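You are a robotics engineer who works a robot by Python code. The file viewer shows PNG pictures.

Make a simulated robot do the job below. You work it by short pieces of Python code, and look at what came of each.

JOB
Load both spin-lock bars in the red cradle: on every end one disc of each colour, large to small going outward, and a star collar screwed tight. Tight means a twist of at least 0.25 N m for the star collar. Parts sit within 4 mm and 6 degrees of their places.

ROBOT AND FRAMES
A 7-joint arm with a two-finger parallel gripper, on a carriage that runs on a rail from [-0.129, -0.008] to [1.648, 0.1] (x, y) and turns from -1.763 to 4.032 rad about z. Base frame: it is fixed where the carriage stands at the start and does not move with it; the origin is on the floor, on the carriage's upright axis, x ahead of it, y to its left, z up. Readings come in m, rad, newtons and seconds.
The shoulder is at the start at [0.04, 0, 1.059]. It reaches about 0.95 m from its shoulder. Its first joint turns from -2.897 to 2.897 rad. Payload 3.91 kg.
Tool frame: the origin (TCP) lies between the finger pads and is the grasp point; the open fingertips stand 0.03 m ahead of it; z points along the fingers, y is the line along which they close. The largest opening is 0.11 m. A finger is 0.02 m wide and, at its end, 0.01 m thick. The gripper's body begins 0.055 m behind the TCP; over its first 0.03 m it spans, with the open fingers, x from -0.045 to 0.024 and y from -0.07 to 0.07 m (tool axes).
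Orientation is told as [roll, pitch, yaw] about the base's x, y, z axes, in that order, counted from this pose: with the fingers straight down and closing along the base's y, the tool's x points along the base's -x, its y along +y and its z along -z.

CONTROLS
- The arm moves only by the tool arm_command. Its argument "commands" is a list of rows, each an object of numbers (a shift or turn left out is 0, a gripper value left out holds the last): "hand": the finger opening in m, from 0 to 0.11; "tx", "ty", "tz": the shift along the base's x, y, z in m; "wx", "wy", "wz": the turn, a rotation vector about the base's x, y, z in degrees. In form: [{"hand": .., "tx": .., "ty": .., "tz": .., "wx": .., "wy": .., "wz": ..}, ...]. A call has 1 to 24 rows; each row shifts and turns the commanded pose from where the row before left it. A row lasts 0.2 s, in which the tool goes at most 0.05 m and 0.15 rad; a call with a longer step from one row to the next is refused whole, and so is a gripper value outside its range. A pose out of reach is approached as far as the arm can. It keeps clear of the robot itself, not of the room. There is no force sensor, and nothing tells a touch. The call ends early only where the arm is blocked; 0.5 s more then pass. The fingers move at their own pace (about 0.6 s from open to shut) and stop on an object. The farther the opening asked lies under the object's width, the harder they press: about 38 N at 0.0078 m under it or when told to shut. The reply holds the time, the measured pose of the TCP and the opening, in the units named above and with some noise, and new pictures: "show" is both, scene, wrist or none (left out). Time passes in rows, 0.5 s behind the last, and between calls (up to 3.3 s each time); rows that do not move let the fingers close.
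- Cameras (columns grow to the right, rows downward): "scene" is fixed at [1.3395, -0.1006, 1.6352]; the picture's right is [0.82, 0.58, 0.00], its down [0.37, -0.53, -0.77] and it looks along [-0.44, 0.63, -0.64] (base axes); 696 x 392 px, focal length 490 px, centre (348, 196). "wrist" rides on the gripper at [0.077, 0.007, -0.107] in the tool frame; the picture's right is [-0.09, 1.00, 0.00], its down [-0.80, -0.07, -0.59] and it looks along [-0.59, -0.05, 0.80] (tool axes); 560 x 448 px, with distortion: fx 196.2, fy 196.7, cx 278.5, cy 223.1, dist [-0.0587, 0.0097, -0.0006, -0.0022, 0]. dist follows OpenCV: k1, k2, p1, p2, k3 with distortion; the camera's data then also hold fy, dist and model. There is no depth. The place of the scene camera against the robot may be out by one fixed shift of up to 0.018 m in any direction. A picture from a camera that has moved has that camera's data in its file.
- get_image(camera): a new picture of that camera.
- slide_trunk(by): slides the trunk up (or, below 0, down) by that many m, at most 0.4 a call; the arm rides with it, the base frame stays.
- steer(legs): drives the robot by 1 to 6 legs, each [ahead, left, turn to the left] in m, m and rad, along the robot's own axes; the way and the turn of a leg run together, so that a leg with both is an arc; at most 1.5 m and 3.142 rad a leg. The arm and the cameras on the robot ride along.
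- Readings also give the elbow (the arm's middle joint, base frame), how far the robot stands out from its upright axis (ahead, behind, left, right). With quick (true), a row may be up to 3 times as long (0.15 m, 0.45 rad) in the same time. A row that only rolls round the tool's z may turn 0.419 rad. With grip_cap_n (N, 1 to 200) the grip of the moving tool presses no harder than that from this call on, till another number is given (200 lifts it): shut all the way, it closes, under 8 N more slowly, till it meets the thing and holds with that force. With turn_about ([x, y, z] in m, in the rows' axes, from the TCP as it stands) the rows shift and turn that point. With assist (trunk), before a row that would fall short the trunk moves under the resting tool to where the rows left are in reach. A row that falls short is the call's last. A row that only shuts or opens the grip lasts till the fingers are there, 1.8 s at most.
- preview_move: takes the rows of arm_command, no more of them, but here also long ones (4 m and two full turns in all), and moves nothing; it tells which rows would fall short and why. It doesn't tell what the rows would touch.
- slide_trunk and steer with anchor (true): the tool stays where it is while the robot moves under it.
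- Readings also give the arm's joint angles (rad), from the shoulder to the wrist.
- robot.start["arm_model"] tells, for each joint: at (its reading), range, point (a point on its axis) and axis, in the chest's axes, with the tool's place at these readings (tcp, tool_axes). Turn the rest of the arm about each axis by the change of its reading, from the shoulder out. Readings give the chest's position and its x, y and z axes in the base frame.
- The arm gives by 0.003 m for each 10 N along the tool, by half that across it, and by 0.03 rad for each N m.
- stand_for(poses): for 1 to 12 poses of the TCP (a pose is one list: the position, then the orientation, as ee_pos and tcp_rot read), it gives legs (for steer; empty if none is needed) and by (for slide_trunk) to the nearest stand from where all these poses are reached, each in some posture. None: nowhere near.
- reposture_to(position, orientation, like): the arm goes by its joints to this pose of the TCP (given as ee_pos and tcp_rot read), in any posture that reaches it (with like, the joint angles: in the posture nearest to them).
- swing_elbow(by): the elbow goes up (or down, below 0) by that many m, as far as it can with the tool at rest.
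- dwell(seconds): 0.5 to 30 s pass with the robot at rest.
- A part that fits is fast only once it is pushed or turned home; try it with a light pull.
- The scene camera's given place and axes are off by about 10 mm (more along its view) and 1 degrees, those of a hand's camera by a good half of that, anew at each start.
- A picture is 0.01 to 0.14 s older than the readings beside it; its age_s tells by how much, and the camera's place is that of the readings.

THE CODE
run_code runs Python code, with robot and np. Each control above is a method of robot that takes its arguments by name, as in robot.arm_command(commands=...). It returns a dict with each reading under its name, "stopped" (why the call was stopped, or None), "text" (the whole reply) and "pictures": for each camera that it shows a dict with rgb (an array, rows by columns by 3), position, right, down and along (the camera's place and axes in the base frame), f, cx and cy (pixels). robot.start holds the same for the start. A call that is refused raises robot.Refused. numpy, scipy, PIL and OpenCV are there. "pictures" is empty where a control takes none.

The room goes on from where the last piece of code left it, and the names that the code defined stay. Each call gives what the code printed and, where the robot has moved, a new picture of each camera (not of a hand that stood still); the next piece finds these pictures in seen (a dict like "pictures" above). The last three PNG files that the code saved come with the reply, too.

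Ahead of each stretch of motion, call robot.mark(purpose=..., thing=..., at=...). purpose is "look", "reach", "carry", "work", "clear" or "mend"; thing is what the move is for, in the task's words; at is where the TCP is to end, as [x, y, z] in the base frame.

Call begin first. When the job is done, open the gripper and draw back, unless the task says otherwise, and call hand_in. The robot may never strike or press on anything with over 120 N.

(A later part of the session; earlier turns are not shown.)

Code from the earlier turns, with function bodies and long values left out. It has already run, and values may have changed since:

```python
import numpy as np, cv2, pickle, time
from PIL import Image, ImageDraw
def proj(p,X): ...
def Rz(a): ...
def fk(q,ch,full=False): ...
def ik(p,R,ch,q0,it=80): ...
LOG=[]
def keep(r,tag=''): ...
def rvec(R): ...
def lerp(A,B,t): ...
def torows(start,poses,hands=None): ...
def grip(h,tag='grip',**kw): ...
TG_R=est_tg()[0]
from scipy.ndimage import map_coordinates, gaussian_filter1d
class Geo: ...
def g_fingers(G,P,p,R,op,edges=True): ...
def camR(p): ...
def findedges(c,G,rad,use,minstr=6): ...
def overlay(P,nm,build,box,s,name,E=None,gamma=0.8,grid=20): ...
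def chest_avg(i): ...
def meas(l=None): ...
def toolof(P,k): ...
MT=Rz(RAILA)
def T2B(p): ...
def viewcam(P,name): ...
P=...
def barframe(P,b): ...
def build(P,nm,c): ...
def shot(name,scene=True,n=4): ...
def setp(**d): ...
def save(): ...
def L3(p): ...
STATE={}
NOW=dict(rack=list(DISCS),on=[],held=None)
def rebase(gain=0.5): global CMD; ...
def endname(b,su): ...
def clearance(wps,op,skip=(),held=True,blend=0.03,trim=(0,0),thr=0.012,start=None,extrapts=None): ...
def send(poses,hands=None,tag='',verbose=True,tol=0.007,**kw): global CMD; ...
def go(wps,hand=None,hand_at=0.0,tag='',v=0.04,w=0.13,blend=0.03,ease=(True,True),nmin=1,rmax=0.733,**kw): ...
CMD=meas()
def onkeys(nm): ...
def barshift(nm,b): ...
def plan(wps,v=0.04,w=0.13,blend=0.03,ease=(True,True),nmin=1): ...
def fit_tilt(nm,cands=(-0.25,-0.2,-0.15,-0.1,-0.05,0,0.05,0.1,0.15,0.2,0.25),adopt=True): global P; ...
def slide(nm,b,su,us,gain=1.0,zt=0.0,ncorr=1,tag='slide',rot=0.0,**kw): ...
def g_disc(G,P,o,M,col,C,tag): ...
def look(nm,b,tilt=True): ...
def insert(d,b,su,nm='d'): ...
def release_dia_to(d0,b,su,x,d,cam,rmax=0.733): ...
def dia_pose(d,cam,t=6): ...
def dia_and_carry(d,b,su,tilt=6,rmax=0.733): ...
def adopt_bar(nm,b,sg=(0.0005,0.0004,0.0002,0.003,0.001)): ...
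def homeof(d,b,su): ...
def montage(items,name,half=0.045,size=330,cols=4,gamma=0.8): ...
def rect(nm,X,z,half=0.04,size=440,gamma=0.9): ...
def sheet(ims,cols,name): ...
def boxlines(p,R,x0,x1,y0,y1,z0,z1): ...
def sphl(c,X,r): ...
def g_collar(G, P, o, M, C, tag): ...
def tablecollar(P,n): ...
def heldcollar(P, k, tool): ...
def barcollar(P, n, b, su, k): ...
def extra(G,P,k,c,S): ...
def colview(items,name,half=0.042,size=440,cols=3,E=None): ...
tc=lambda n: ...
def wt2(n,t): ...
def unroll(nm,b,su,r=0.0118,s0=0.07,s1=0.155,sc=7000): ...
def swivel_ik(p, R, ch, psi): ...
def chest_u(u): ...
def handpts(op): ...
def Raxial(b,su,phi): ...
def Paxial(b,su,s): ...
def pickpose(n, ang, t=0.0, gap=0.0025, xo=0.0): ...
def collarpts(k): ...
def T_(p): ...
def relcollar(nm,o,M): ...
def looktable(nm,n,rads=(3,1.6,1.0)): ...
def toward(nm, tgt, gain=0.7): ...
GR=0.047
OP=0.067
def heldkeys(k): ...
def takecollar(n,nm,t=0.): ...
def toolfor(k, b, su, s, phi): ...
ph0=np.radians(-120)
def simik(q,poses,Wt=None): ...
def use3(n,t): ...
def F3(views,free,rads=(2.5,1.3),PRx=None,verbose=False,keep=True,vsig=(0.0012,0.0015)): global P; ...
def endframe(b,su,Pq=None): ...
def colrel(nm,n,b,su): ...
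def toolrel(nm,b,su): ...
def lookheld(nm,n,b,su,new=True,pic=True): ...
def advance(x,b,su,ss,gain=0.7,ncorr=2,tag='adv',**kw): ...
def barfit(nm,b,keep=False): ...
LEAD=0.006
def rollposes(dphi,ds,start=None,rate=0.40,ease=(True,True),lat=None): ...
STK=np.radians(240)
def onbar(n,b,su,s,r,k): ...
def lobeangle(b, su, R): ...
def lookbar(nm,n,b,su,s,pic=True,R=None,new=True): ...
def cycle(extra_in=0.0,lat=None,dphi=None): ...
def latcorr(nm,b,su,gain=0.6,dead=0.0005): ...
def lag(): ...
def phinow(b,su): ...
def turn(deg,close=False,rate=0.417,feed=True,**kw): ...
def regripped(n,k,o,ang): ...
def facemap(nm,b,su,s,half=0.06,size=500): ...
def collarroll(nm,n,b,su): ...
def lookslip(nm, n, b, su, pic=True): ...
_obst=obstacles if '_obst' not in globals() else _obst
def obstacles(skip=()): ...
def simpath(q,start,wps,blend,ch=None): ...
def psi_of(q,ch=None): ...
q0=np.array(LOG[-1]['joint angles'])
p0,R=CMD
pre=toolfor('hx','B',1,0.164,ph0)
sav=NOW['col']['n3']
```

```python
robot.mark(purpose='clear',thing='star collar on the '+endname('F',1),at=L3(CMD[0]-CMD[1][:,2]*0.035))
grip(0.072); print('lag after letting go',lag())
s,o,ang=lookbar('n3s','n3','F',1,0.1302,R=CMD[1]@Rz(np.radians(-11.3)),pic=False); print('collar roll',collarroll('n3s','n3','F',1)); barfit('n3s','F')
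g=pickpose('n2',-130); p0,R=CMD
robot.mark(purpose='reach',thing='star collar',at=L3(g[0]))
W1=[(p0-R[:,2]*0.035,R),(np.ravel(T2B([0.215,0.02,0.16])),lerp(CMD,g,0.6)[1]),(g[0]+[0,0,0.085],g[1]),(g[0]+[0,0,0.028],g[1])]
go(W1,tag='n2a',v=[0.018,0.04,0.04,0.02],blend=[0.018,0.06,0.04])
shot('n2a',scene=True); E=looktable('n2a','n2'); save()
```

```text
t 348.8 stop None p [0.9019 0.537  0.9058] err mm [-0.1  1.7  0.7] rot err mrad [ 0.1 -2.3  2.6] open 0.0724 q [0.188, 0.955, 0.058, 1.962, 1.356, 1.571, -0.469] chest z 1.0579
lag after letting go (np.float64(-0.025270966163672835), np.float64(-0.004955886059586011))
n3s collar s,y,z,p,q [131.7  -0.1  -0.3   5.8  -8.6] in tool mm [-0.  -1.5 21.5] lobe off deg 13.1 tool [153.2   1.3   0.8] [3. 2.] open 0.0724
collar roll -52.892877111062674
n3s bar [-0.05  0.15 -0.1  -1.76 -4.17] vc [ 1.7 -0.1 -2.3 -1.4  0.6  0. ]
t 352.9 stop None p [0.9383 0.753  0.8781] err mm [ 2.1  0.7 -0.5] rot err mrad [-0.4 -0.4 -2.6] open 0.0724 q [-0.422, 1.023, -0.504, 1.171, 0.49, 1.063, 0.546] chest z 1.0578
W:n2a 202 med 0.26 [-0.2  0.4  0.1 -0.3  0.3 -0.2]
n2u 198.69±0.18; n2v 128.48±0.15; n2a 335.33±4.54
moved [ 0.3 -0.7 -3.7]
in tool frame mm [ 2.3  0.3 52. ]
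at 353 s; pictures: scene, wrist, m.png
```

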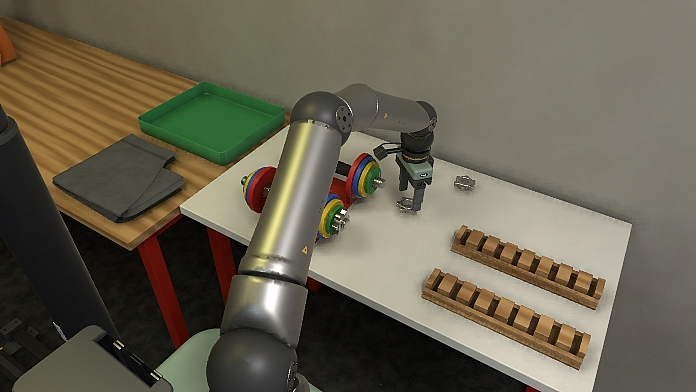

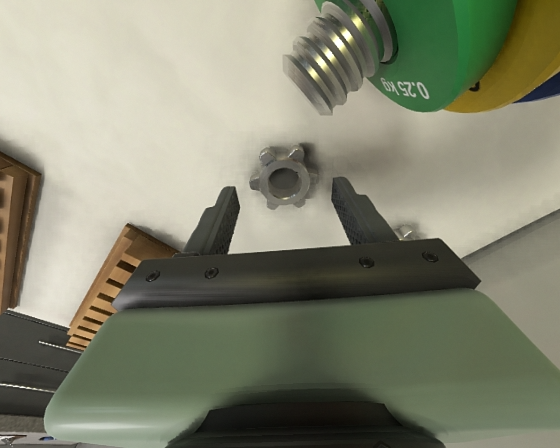

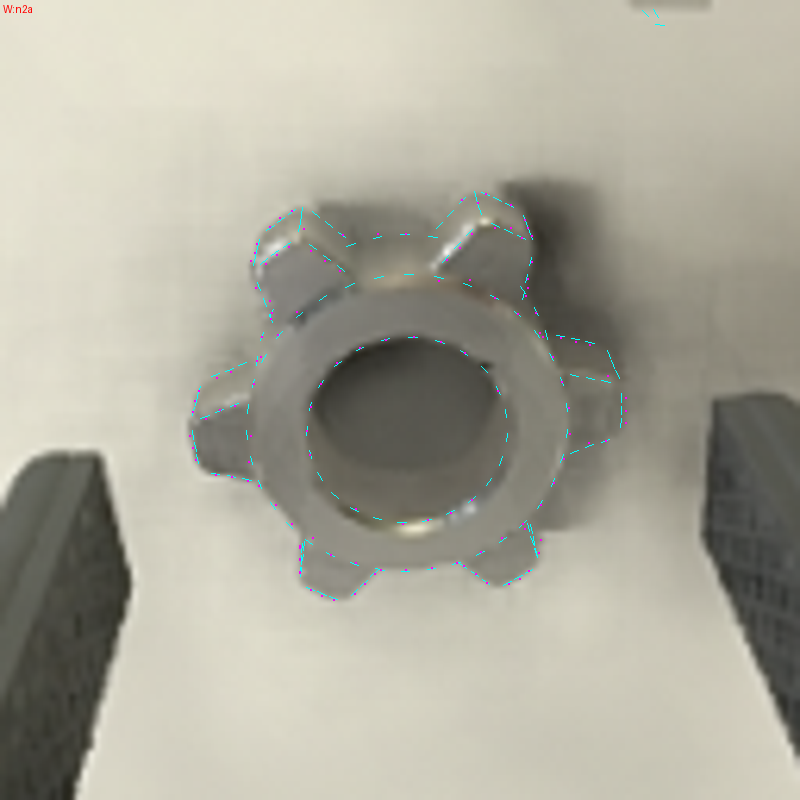

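```python
def descend(n,ang,t=0.,gain=0.7,xo=0.):
    g=pickpose(n,ang,t,xo=xo); c=toward(n+'a',g,gain)
    go([(c[0]-g[1][:,2]*0.012,c[1]),c],tag=n+'b',v=[0.014,0.007],blend=0.005,nmin=4,rmax=0.737)
    shot(n+'b',scene=False); return looktable(n+'b',n)
E=descend('n2',-130)
overlay(P,'W:n2b',build,(200,0,560,160),3.3,'m2.png',grid=0)
```

```text
t 353.8 stop None p [0.9374 0.7522 0.8509] err mm [2.2 1.2 0. ] rot err mrad [-0.7 -0.5 -0.1] open 0.0723 q [-0.417, 1.059, -0.487, 1.178, 0.499, 1.018, 0.541] chest z 1.0579
W:n2b 157 med 0.22 [-0.   0.1 -0.8 -0.1  0.1 -0. ]
n2u 198.83±0.22; n2v 128.76±0.19; n2a 335.95±4.32
moved [0.1 0.3 0.6]
in tool frame mm [ 0.7  0.4 23.8]
at 354 s; pictures: scene, wrist, m.png, m2.png
```

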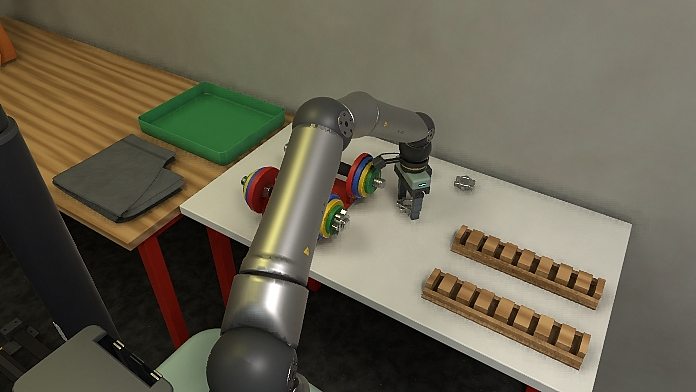

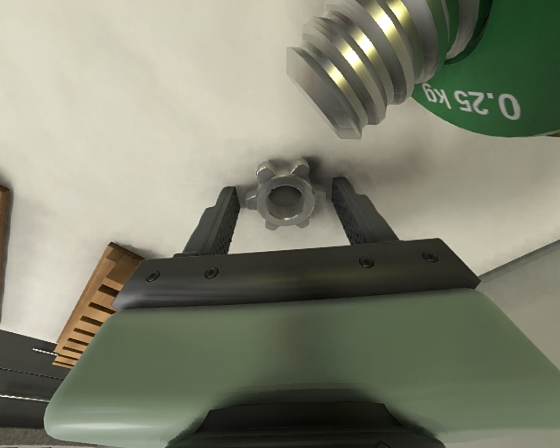

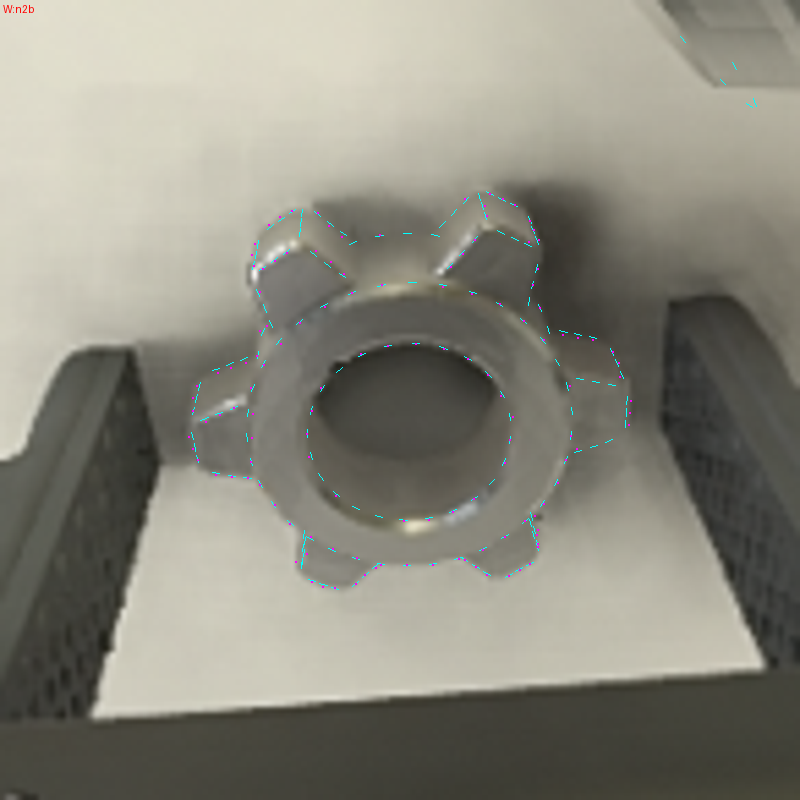

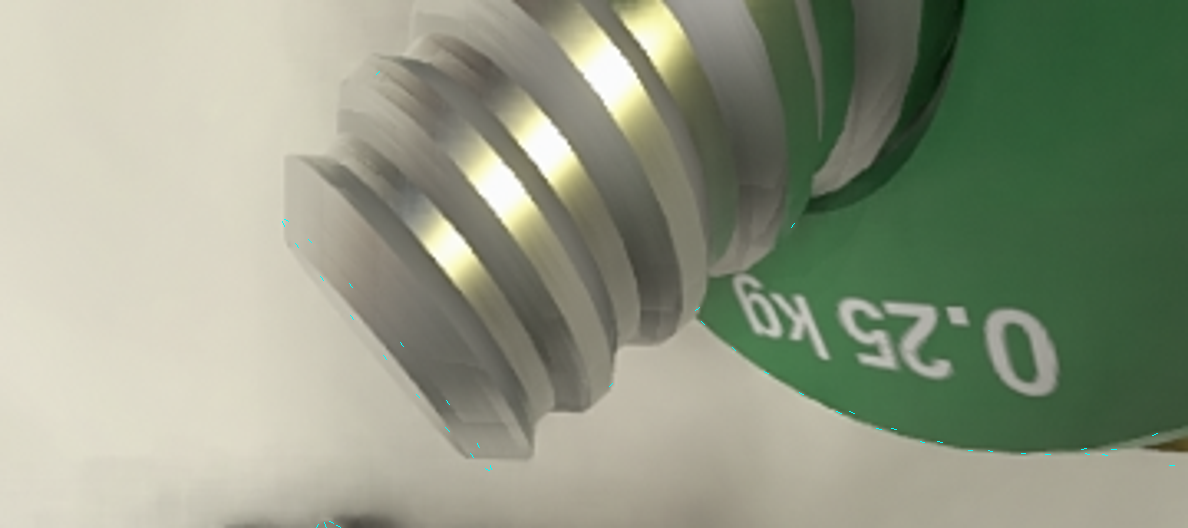

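```python
takecollar('n2','n2b'); k='hn2'
assert 0.0565<LOG[-1]['opening']<0.0585
rebase(0.5); g=CMD; pre=toolfor(k,'B',1,0.164,ph0)
W2=[(g[0]+[0,0,0.05]+MT[:,0]*0.01,g[1]),(np.ravel(T2B([0.225,0.10,0.125])),lerp(g,pre,0.6)[1]),(pre[0]+MT[:,0]*0.018+[0,0,0.008],pre[1]),pre]; b2=[0.03,0.03,0.012]
cl=clearance(W2,0.057,blend=b2,thr=0.02,trim=(0.2,0),extrapts=collarpts(k)); print(cl); assert cl[0][0]>7
print(simpath(np.array(LOG[-1]['joint angles']),CMD,W2,b2)[-1].round(2))
robot.mark(purpose='carry',thing='star collar to the '+endname('B',1),at=L3(toolfor(k,'B',1,0.153,ph0)[0]))
go(W2,tag='n2d',v=[0.025,0.035,0.025,0.007],blend=b2)
x,ax=lookheld('n2d','n2','B',1); print(T_(LOG[-1]['elbow']))
```

```text
t 354.4 stop None p [0.9367 0.7522 0.8513] err mm [1.5 1.2 0.4] rot err mrad [-3.1 -4.2  1.4] open 0.0571 q [-0.419, 1.059, -0.489, 1.176, 0.497, 1.023, 0.543] chest z 1.0579
W:n2c 166 med 0.26 [ 0.5 -0.1 -0.6  0.   0.1 -0. ]
hn20 0.85±0.22; hn21 0.04±0.07; hn22 23.57±0.35; hn2x -1.20±5.09; hn2t 5.62±6.69; hn2r -2.31±4.39
[(9.4, 'wrist', 'rack', 4.0), (12.3, 'part', 'table', 0.22), (14.1, 'finger', 'table', 0.22), (18.2, 'body', 'table', 4.0), (18.3, 'part', 'barB', 4.0), (19.2, 'finger', 'barB', 4.0)]
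[ 0.38  1.24  0.4   1.27  1.11  1.47 -1.35]
t 358.9 stop None p [0.9282 0.7089 0.9028] err mm [ 0.1  0.5 -1. ] rot err mrad [ 3.  -0.4  0.9] open 0.0571 q [0.387, 1.251, 0.414, 1.265, 1.096, 1.461, -1.353] chest z 1.0604
n2d collar s,v,z mm [166.    0.5  -2.4] axis mrad [4. 3.] in hand [ 1.1 -0.  23.6 -1.   9.1 -3.1] vc [ 2.   0.3 -1.2 -0.5 -0.  -0.3] open 0.0571
[ 415.1 -183.9  328.6]
at 359 s; pictures: scene, wrist, m.png
```

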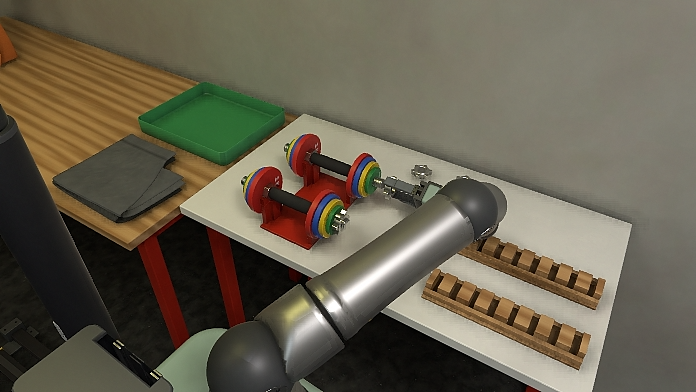

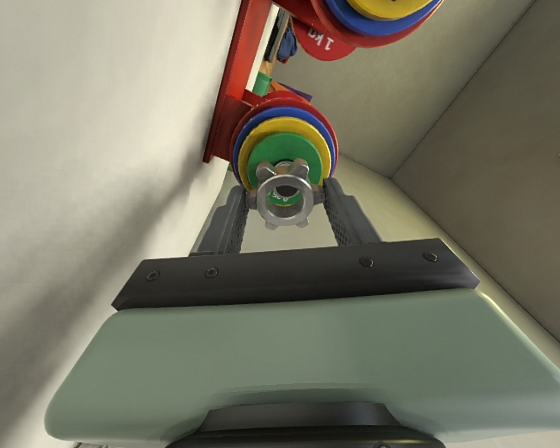

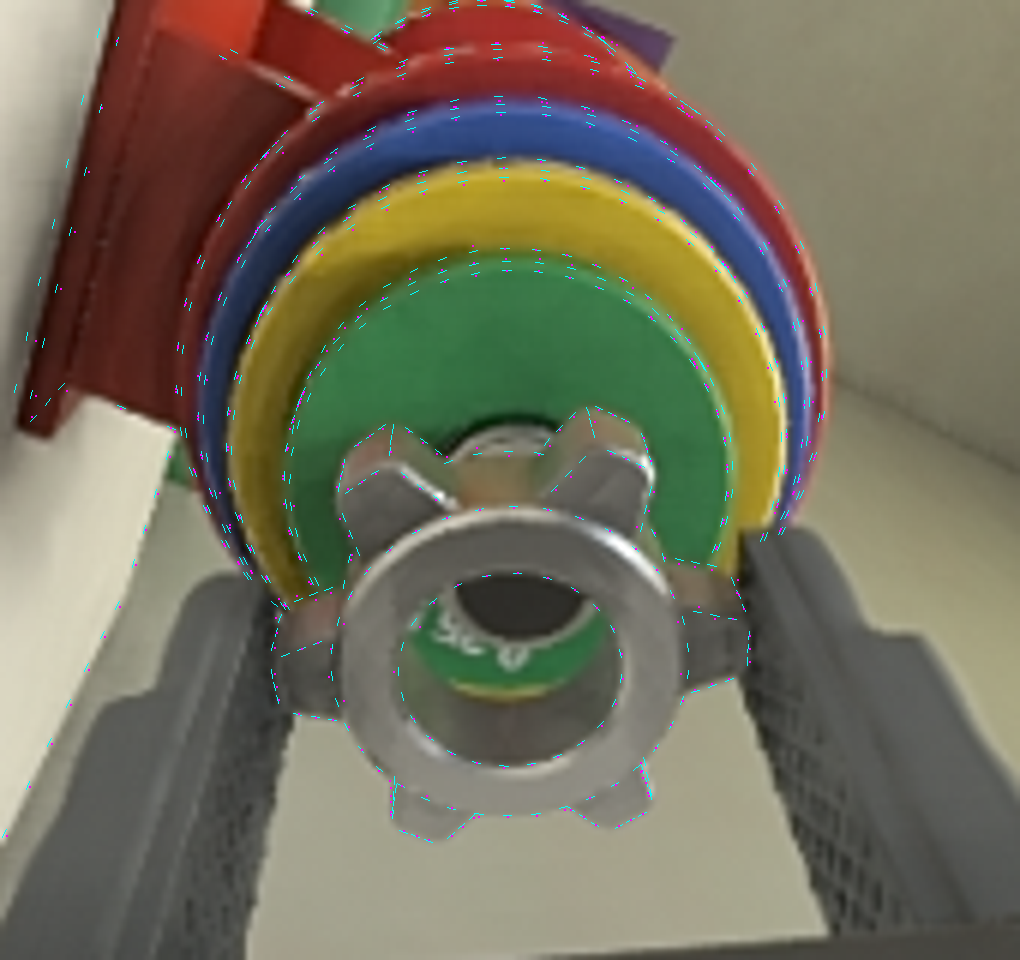

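```python
advance(x,'B',1,[0.1635,0.161,0.1595,0.1585],gain=0.8)
x,ax=lookheld('n2f','n2','B',1)
if np.hypot(x[1],x[2])<0.0014:
    advance(x,'B',1,[x[0]-0.0015,0.5*(x[0]-0.0015+0.1523),0.1523],gain=0.5,ncorr=1); print(lag())
    x,ax=lookheld('n2g','n2','B',1)
```

```text
t 360.0 stop None p [0.9205 0.7085 0.9033] err mm [-0.1  0.9 -2.5] rot err mrad [ 0.8 -0.8  0.5] open 0.0571 q [0.379, 1.248, 0.419, 1.276, 1.103, 1.447, -1.356] chest z 1.0604
n2f collar s,v,z mm [157.7   0.5  -1.4] axis mrad [4. 3.] in hand [ 1.1 -0.  23.6 -1.4 10.  -2.4] vc [ 1.3  0.2 -0.7  1.5 -0.1  0.1] open 0.0571
at 360 s; pictures: scene, wrist, m.png
```

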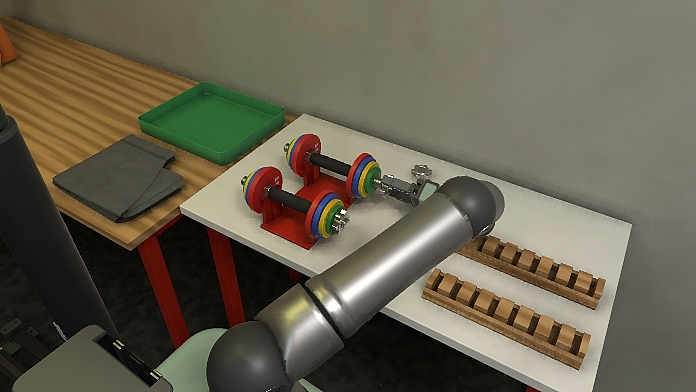

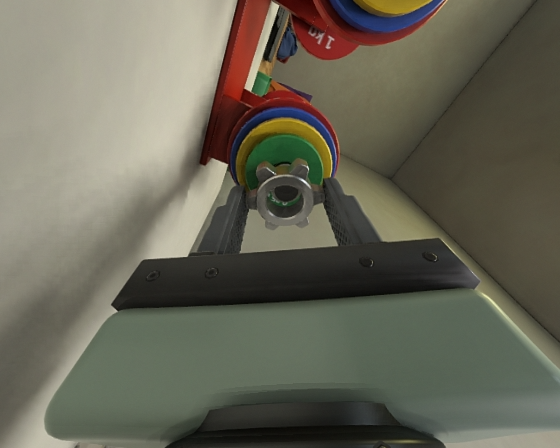

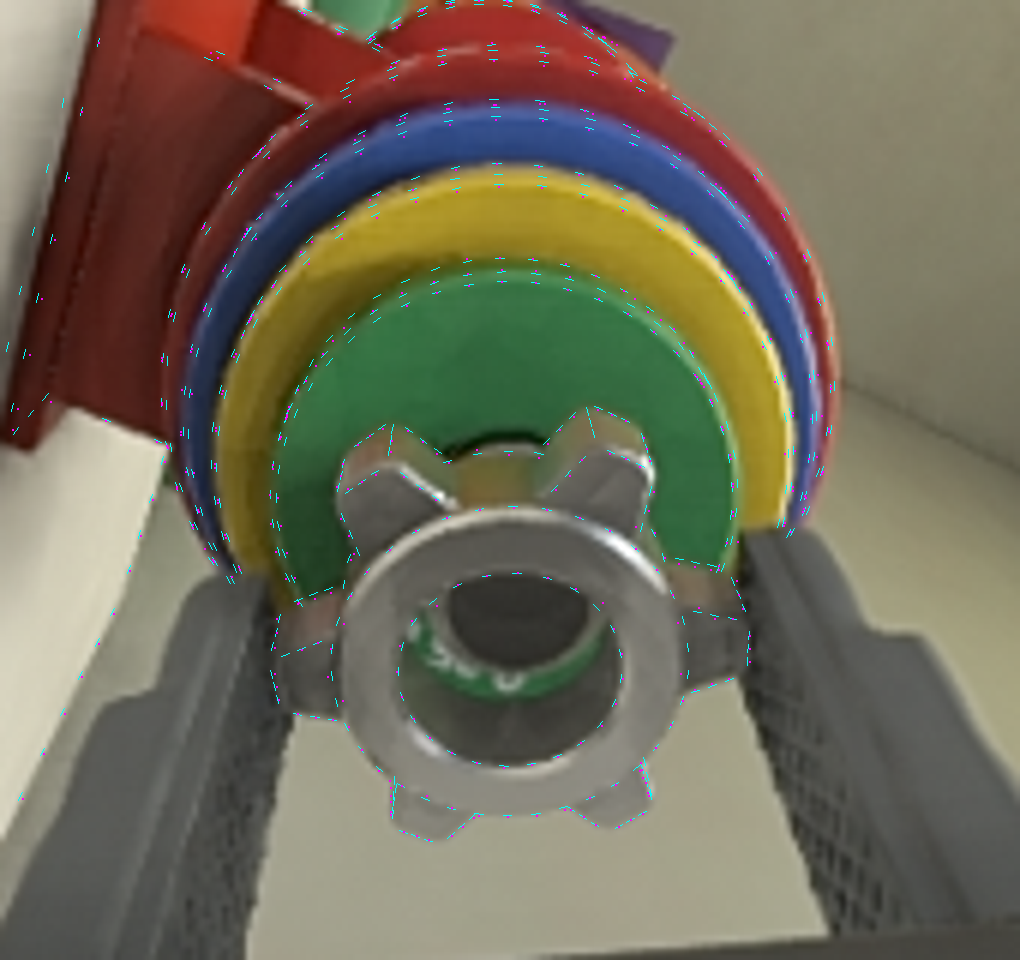

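```python
advance(x,'B',1,[0.1567,0.1545,0.1523],gain=0.85,ncorr=1); print(lag())
x,ax=lookheld('n2g','n2','B',1)
```

```text
t 360.8 stop None p [0.9168 0.7072 0.9054] err mm [ 1.5  0.5 -1.7] rot err mrad [ 2.6 -2.6 -2.1] open 0.0571 q [0.377, 1.241, 0.422, 1.288, 1.107, 1.436, -1.36] chest z 1.0604
(np.float64(2.44550402851174), np.float64(1.5375920600266857))
n2g collar s,v,z mm [153.5   0.1   0.3] axis mrad [3. 4.] in hand [ 0.9 -0.  23.8 -0.6  9.2 -0.7] vc [ 1.2  0.7 -1.1  1.8  1.3  2.5] open 0.0571
at 364 s; pictures: scene, wrist, m.png
```

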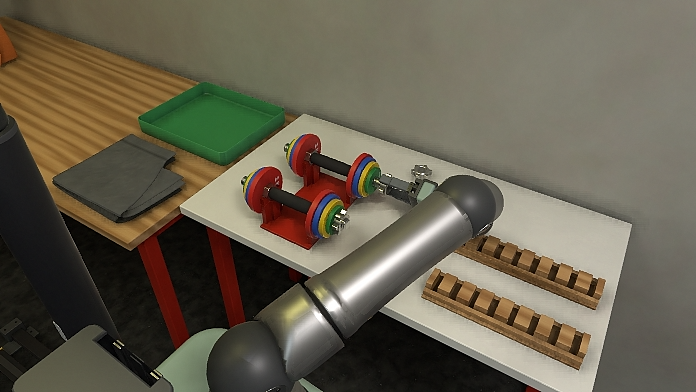

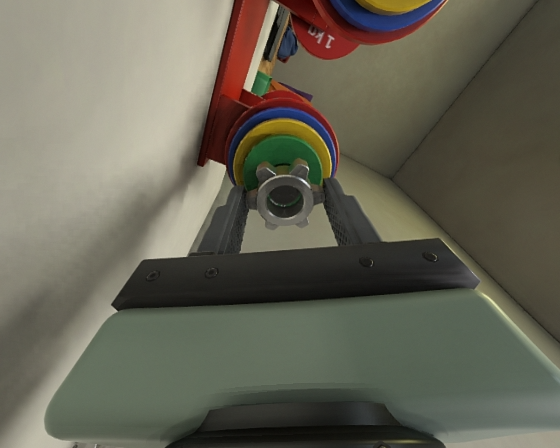

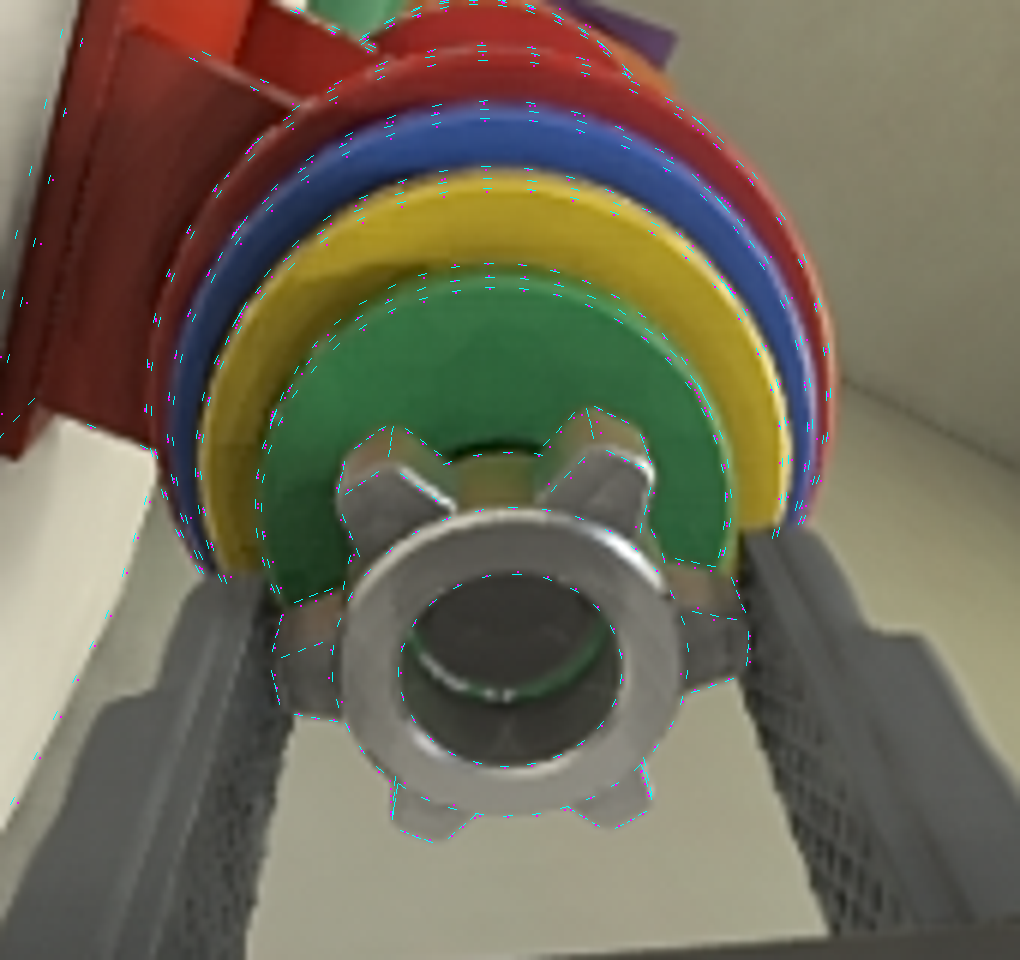

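```python
def rollposes(dphi,ds,start=None,rate=0.417,ease=(True,True),lat=None,about=(0,0)):
    p0,R=start or CMD; N=1; a=np.array([about[0],about[1],0.])
    while True:
        w=np.ones(N)
        if N>=3:
            if ease[0]: w[0]=0.55
            if ease[1]: w[-1]=0.5
        if w.sum()*rate>=abs(dphi): break
        N+=1
    f=np.cumsum(w)/w.sum(); lat=np.zeros(3) if lat is None else lat
    return [(p0+(R[:,2]*ds+lat)*t+R@(a-Rz(dphi*t)@a),R@Rz(dphi*t)) for t in f]
robot.mark(purpose='work',thing='screw the star collar onto the '+endname('B',1),at=L3(toolfor('hn2','B',1,0.130,0)[0]))
fw=rollposes(STK,0.004,about=(P['hn20'],0)); print(robot.preview_move(commands=torows(CMD,fw))['text'])
m00=meas(); send(fw,None,'screw'); m0=meas(); print('drew in mm',(m0[0]-m00[0])@CMD[1][:,2]*1e3,lag())
send([(CMD[0]-CMD[1][:,2]*a,CMD[1]) for a in (0.002,0.004)],None,'pull')
print('moved along the axis mm',(meas()[0]-m0[0])@CMD[1][:,2]*1e3)
x,ax=lookheld('n2j','n2','B',1)
```

```text
every row is in reach
t 367.1 stop None p [0.912  0.7053 0.9056] err mm [ 0.7  0.3 -1.4] rot err mrad [-10.1  -1.1   2.1] open 0.0571 q [0.176, 1.192, 0.091, 1.293, 1.367, 1.623, 2.77] chest z 1.0613
drew in mm 4.852163889716273 (np.float64(-10.156318167973293), np.float64(0.685428170310413))
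t 368.4 stop None p [0.9122 0.7054 0.9058] err mm [-3.2  0.2 -1.2] rot err mrad [-8.9 -0.8  2. ] open 0.0571 q [0.178, 1.192, 0.093, 1.293, 1.367, 1.623, 2.77] chest z 1.0617
moved along the axis mm -0.16513455859262766
n2j collar s,v,z mm [148.8  -0.4   0.3] axis mrad [-5.  0.] in hand [ 0.9 -0.1 23.7  1.2  3.9  4.8] vc [ 1.   0.2 -1.6 -0.4 -0.6  2.7] open 0.0571
at 371 s; pictures: scene, wrist, m.png
```

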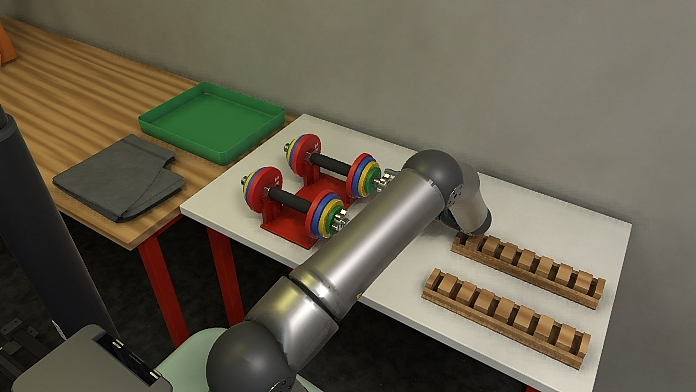

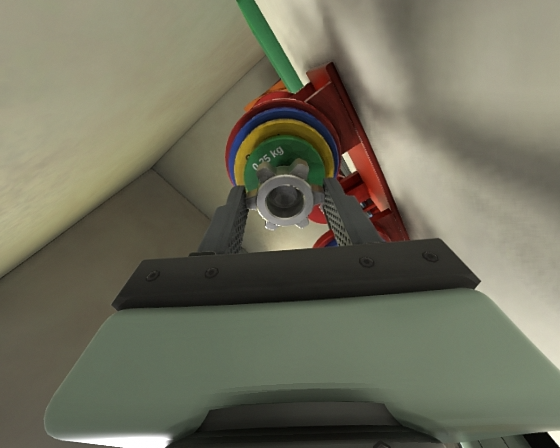

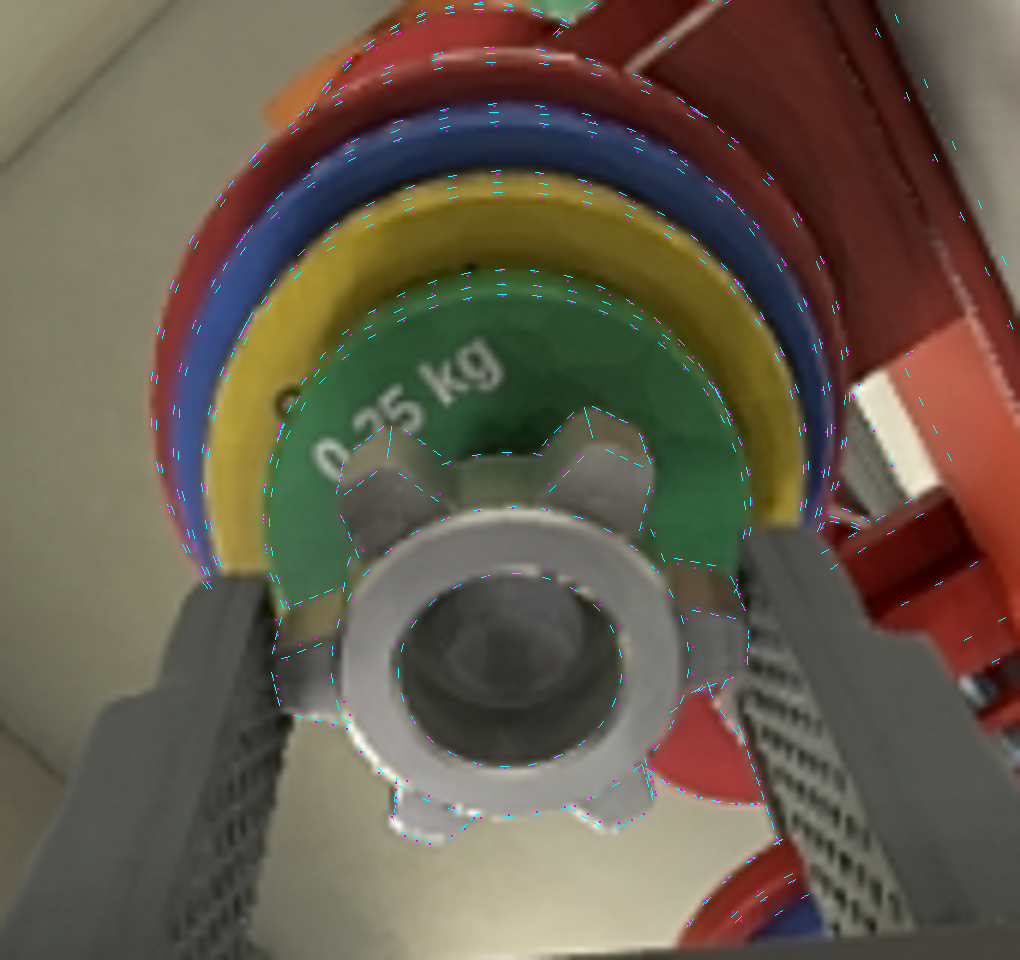

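```python
def stroke(b,su,o,ang,deg=None,back=240,top=120):
    # grip, turn up to the stop of the hand, open, roll back onto the next pair of lobes
    d=np.radians(top-phinow(b,su) if deg is None else deg); ox=0.6*o[0]
    fw=rollposes(d,LEAD*d/2/np.pi,about=(ox,0),rate=0.4185,ease=(True,True) if d<4.205 else (True,False))
    if len(fw)>11: fw=rollposes(d,LEAD*d/2/np.pi,about=(ox,0),rate=0.4185,ease=(False,True))
    lat=fw[-1][1][:,0]*ox+CMD[1][:,1]*0.5*o[1]; db=np.radians(back)+ang
    bk=rollposes(-db,0.7*(o[2]-0.0245),start=fw[-1],rate=0.4185,lat=lat)
    if len(bk)>11: bk=rollposes(-db,0.7*(o[2]-0.0245),start=fw[-1],rate=0.4185,lat=lat,ease=(False,True))
    send([CMD]+fw+[fw[-1]]+bk,[GR]+[None]*len(fw)+[OP]+[None]*len(bk),'screw'); return np.degrees(d)
def rundown(n,b,su,s,o,ang,count,i0=0):
    for i in range(count):
        assert abs(ang)<0.08 and np.hypot(o[0],o[1])<0.003 and 0.021<o[2]<0.028 and phinow(b,su)>-124.5
        d=stroke(b,su,o,ang); s0=s; exp=LEAD*d/360
        s,o,ang=lookbar(n+'m%d'%(i+i0),n,b,su,s-exp); print('   turned %.1f, phi now %.1f'%(d,phinow(b,su)))
        assert abs(s0-s-exp)<0.0012
    save(); return s,o,ang
bk=rollposes(-STK,0.0035,lat=CMD[1][:,0]*P['hn20'])
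send([CMD]+bk,[OP]+[None]*len(bk),'regrip')
s,o,ang=lookbar('n2k','n2','B',1,0.149)
s,o,ang=rundown('n2','B',1,s,o,ang,4)
```

```text
t 374.7 stop None p [0.9123 0.708  0.906 ] err mm [ 0.5  2.2 -0.6] rot err mrad [2.7 6.3 4.9] open 0.0674 q [0.365, 1.243, 0.417, 1.281, 1.117, 1.447, -1.36] chest z 1.0588
n2k collar s,y,z,p,q [149.8  -0.1   0.1   2.    2.9] in tool mm [ 1.6 -0.6 23. ] lobe off deg -0.2 tool [172.8   1.3   1.2] [ 1. -8.] open 0.0674
t 380.4 stop None p [0.9092 0.7062 0.9043] err mm [ 0.2  1.3 -1.5] rot err mrad [0.9 1.4 1.4] open 0.0674 q [0.358, 1.239, 0.407, 1.293, 1.129, 1.44, -1.367] chest z 1.06
n2m0 collar s,y,z,p,q [145.7  -0.2   0.    5.8   3.4] in tool mm [-0.2  0.2 23.8] lobe off deg 1.6 tool [169.5   0.1  -0.4] [-2. -5.] open 0.0674
   turned 240.0, phi now -119.8
t 386.1 stop None p [0.9045 0.7064 0.9048] err mm [-0.9  1.6 -1.2] rot err mrad [1.1 0.9 1.8] open 0.0674 q [0.347, 1.234, 0.403, 1.295, 1.138, 1.438, -1.398] chest z 1.0597
n2m1 collar s,y,z,p,q [142.1  -0.1   0.1   2.7   5.2] in tool mm [ 0.3  0.1 24.1] lobe off deg 3.3 tool [166.2   0.3   0.1] [-3. -4.] open 0.0674
   turned 239.8, phi now -121.6
t 391.8 stop None p [0.9015 0.706  0.9052] err mm [-0.3  1.5 -0.8] rot err mrad [ 2.2  1.2 -0.5] open 0.0674 q [0.351, 1.237, 0.415, 1.299, 1.133, 1.424, -1.431] chest z 1.0602
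n2m2 collar s,y,z,p,q [138.3  -0.1   0.    4.8   5.8] in tool mm [ 0.4 -0.  24.1] lobe off deg 6.1 tool [162.4   0.2   0.2] [-6. -4.] open 0.0674
   turned 241.6, phi now -123.3
Traceback (most recent call last):
  File "code116", line 20, in <module>
    s,o,ang=rundown('n2','B',1,s,o,ang,4)
            ~~~~~~~^^^^^^^^^^^^^^^^^^^^^^
  File "code116", line 12, in rundown
    assert abs(ang)<0.08 and np.hypot(o[0],o[1])<0.003 and 0.021<o[2]<0.028 and phinow(b,su)>-124.5
           ^^^^^^^^^^^^^^^^^^^^^^^^^^^^^^^^^^^^^^^^^^^^^^^^^^^^^^^^^^^^^^^^^^^^^^^^^^^^^^^^^^^^^^^^
AssertionError
at 392 s; pictures: scene, wrist, m.png
```

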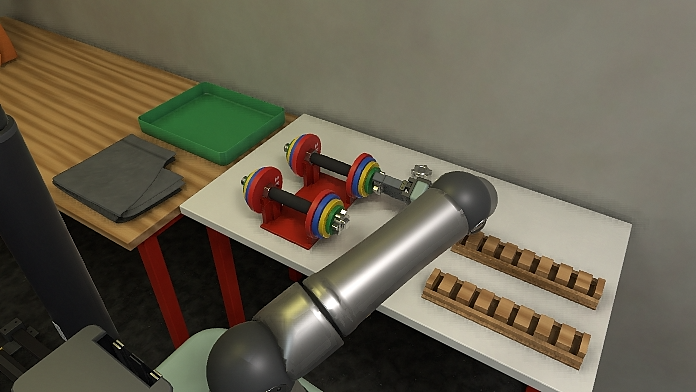

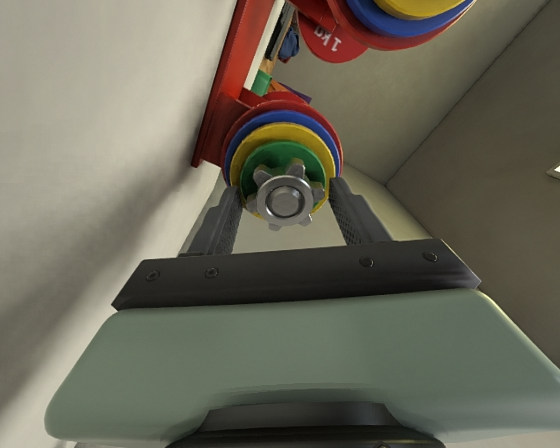

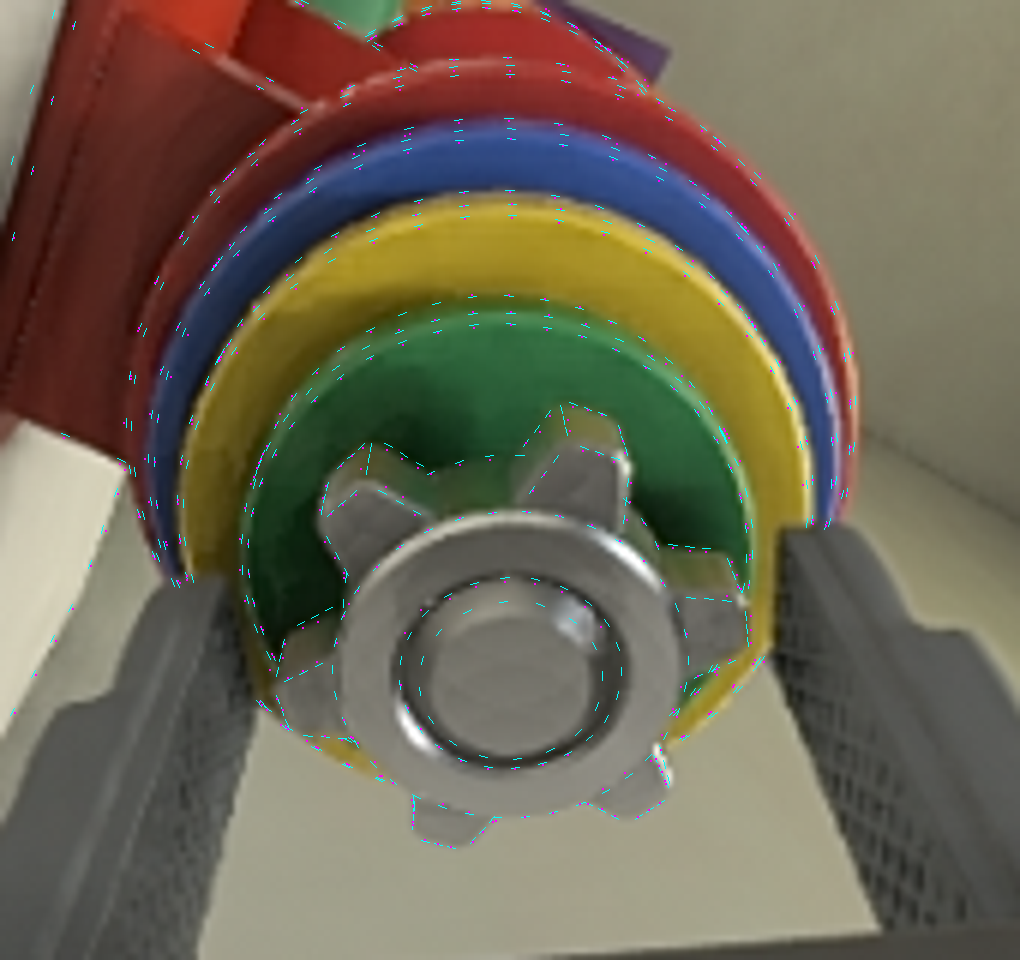

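```python
def rollposes(dphi,ds,start=None,rate=0.417,ease=(True,True),lat=None,about=(0,0)):
    p0,R=start or CMD; N=1; a=np.array([about[0],about[1],0.])
    while True:
        w=np.ones(N)
        if N>=3:
            if ease[0]: w[0]=0.55
            if ease[1]: w[-1]=0.5
        if w.sum()*rate>=abs(dphi): break
        N+=1
    f=np.cumsum(w)/w.sum(); lat=np.zeros(3) if lat is None else lat
    return [(p0+(R[:,2]*ds+lat)*t+R@(a-Rz(dphi*t)@a),R@Rz(dphi*t)) for t in f]
def stroke(b,su,o,ang,deg=None,back=240,top=120):
    d=np.radians(top-phinow(b,su) if deg is None else deg); ox=0.6*o[0]; y0=CMD[1][:,1]
    fw=rollposes(d,LEAD*d/2/np.pi,about=(ox,0)); send([CMD]+fw,[GR]+[None]*len(fw),'screw',verbose=False); print('   end of stroke lag %.1f mrad %.1f mm'%lag(),'open',LOG[-1]['opening'],'q',np.round(LOG[-1]['joint angles'],2))
    bk=rollposes(-(np.radians(back)+ang),0.7*(o[2]-0.0245),lat=CMD[1][:,0]*ox+y0*0.5*o[1])
    send([CMD]+bk,[OP]+[None]*len(bk),'regrip'); return np.degrees(d)
d=stroke('B',1,o,ang,top=122)
s,o,ang=lookbar('n2m3','n2','B',1,s-LEAD*d/360); print(d,phinow('B',1))
def tipdepth(nm,n,b,su,show=False):
    # how far the bar's tip face stands out of the collar's centre, from the flat's circle
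    c=viewcam(P,'W:'+nm); st=STATE[nm]['col'][n]; oc,M=heldcollar(P,st[1],toolof(P,nm)) if st[0]=='held' else barcollar(P,n,*st[1:])
    a=np.arange(72)*np.pi/36; g=c['rgb'].mean(2); best=[]
    for t in np.arange(0.006,0.022,0.0001):
        for r in (0.0094,0.0096,0.0098,0.010):
            v=[]
            for dr in (-0.0005,0.0005):
                uv=proj(c,oc+M[:,0]*t+(r+dr)*(np.cos(a)[:,None]*M[:,1]+np.sin(a)[:,None]*M[:,2])); v.append(map_coordinates(g,[uv[:,1],uv[:,0]],order=1))
            best.append((np.sqrt(np.abs(v[0]-v[1])).mean(),t,r))
    return np.round(np.array(max(best))*[1,1e3,1e3],2)
for nm,n,b in (('n3m1','n3','F'),('n3m2','n3','F'),('n3n','n3','F'),('n3o','n3','F'),('n3p','n3','F'),('n3q','n3','F'),('n3s','n3','F'),('n2m2','n2','B'),('n2m3','n2','B')): print(nm,tipdepth(nm,n,b,1))
print({d:round(P[d+'w']*1e3,1) for d,b in NOW['on']})
```

```text
end of stroke lag 0.9 mrad -0.9 mm open 0.0573 q [0.15 1.18 0.09 1.31 1.39 1.6  2.79]
t 398.4 stop None p [0.8972 0.7033 0.9037] err mm [-1.5 -0.3 -1.4] rot err mrad [0.9 3.3 0.4] open 0.0675 q [0.337, 1.234, 0.398, 1.309, 1.152, 1.431, -1.349] chest z 1.0613
n2m3 collar s,y,z,p,q [148.4  -0.5  -0.5  -1.7   0.8] in tool mm [-2.2 -1.1  9.3] lobe off deg 1.0 tool [157.7  -1.9  -0.6] [-2. -7.] open 0.0675
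245.32660018634186 -117.77281878519776
n3m1 [ 5.16 10.7   9.4 ]
n3m2 [ 4.28 14.6   9.4 ]
n3n [ 5.71 17.4   9.4 ]
n3o [ 5.92 18.5   9.4 ]
n3p [ 4.13 18.6   9.4 ]
n3q [ 4.94 18.9   9.4 ]
n3s [ 3.31 17.4  10.  ]
n2m2 [ 5.29 10.7   9.6 ]
n2m3 [ 2.21  8.3  10.  ]
{'F1': np.float64(81.0), 'K2': np.float64(80.7), 'K5': np.float64(-81.6), 'F6': np.float64(-81.0), 'K0': np.float64(93.7), 'F3': np.float64(93.6), 'F0': np.float64(106.2), 'F2': np.float64(116.6), 'K3': np.float64(106.9), 'K1': np.float64(117.0), 'K4': np.float64(-93.8), 'K6': np.float64(-105.6), 'K7': np.float64(-117.4), 'F7': np.float64(-94.2), 'F5': np.float64(-105.7), 'F4': np.float64(-116.7)}
at 398 s; pictures: scene, wrist, m.png
```

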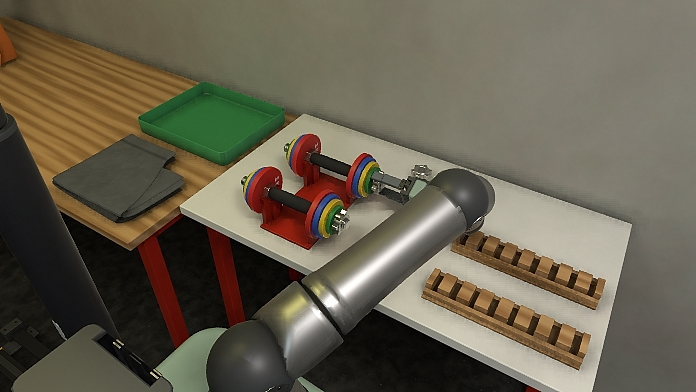

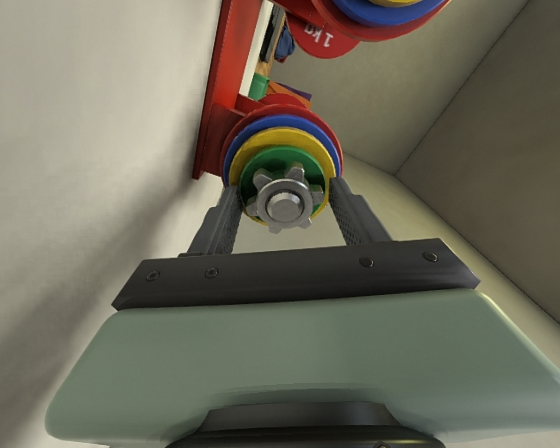

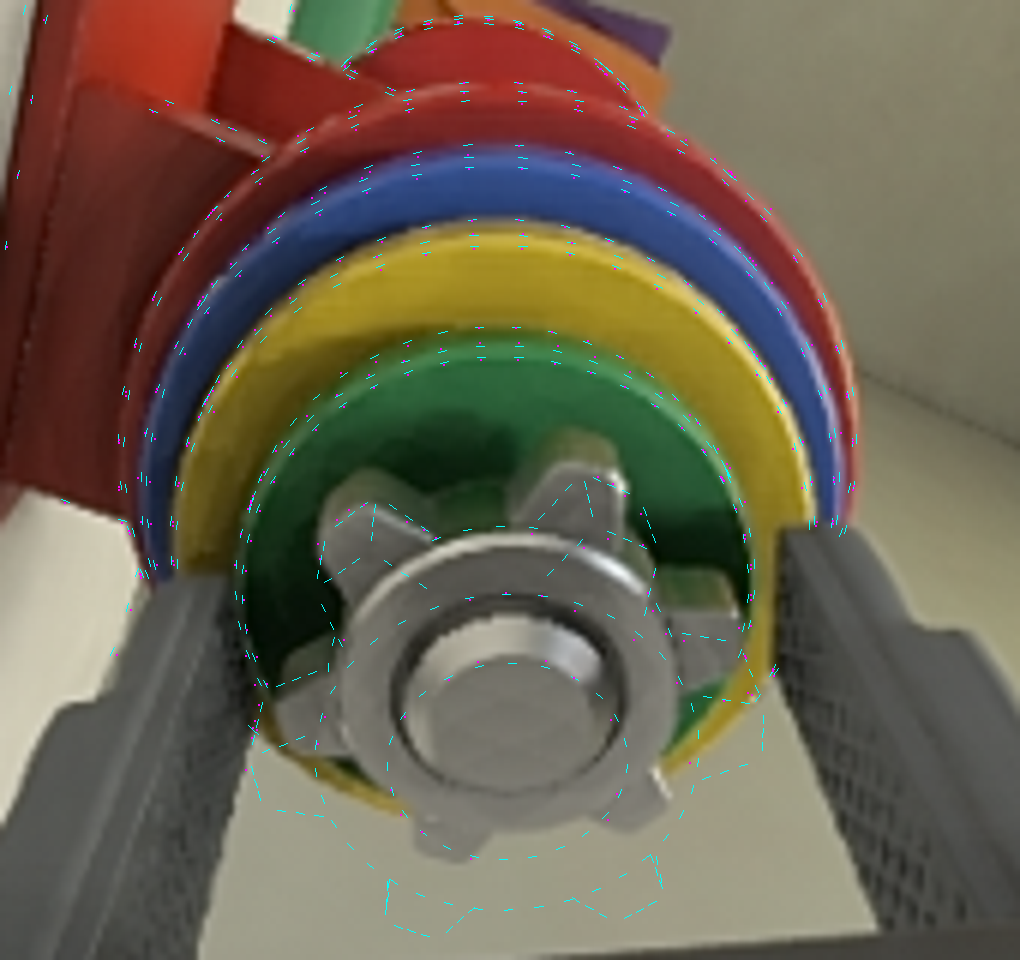

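```python
s,o,ang=lookbar('n2m3','n2','B',1,0.134,R=CMD[1]@Rz(-np.radians(6)),new=False)
print(tipdepth('n2m3','n2','B',1), phinow('B',1), collarroll('n2m3','n2','B',1))
```

```text
n2m3 collar s,y,z,p,q [134.   -0.1  -0.    3.5   4.7] in tool mm [-2.  -0.5 23.9] lobe off deg 6.6 tool [157.9  -1.9  -0.7] [-2. -7.] open 0.0675
[ 4.25 14.5   9.4 ] -117.77281878519776 -124.6036644227676
at 398 s; pictures: m.png
```

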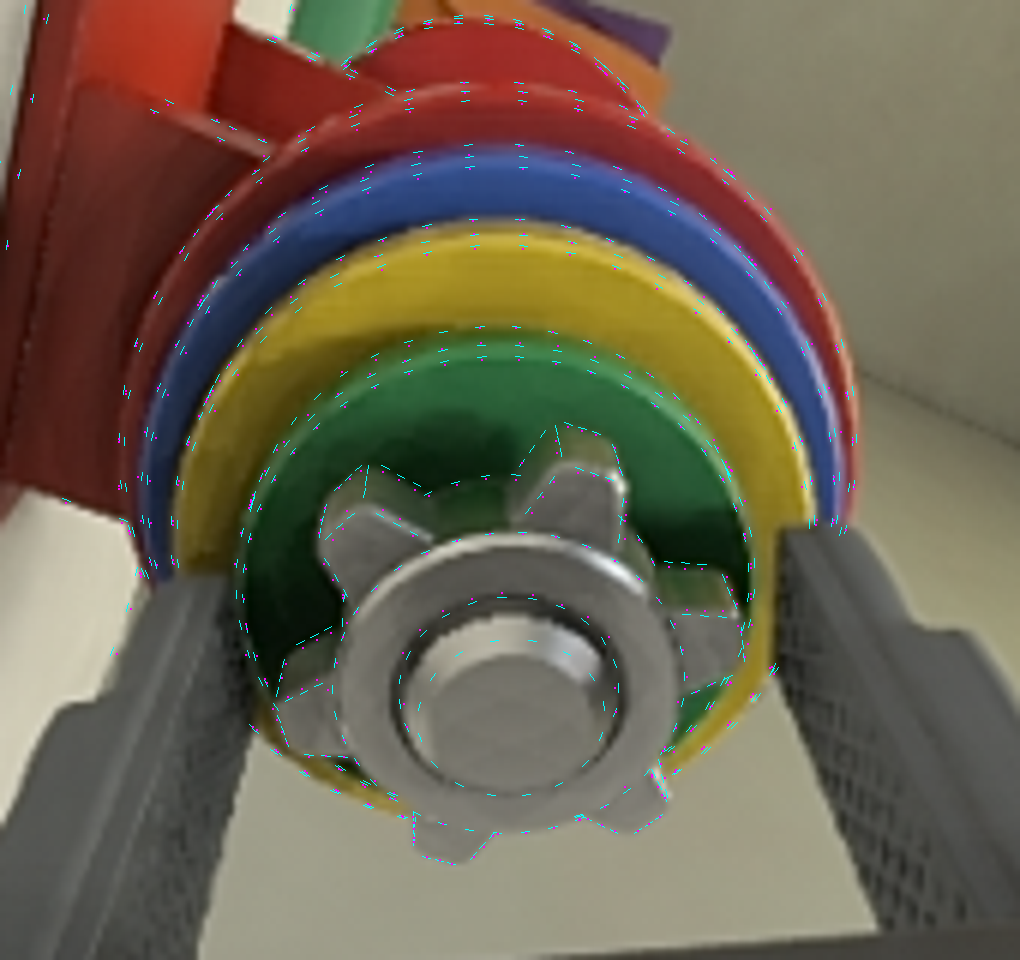

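```python
d=stroke('B',1,o,ang,deg=210,back=60)
s,o,ang=lookbar('n2p','n2','B',1,s-LEAD*d/360); print(d,phinow('B',1),collarroll('n2p','n2','B',1),tipdepth('n2p','n2','B',1))
```

```text
end of stroke lag -3.8 mrad -2.2 mm open 0.0571 q [0.17 1.19 0.13 1.3  1.36 1.57 2.28]
t 403.0 stop None p [0.8946 0.7056 0.9032] err mm [-1.   1.  -2.3] rot err mrad [-0.6 -3.3 -2.2] open 0.0674 q [0.201, 1.192, 0.178, 1.307, 1.328, 1.546, 1.119] chest z 1.0581
n2p collar s,y,z,p,q [130.8   0.1  -0.2  -0.8  -5.1] in tool mm [ 1.4 -1.3 24.4] lobe off deg 0.4 tool [155.2   0.3  -2. ] [-7. -0.] open 0.0674
210.00000000000003 25.617918192511244 25.312576802354126 [ 4.17 17.7   9.4 ]
at 403 s; pictures: scene, wrist, m.png
```

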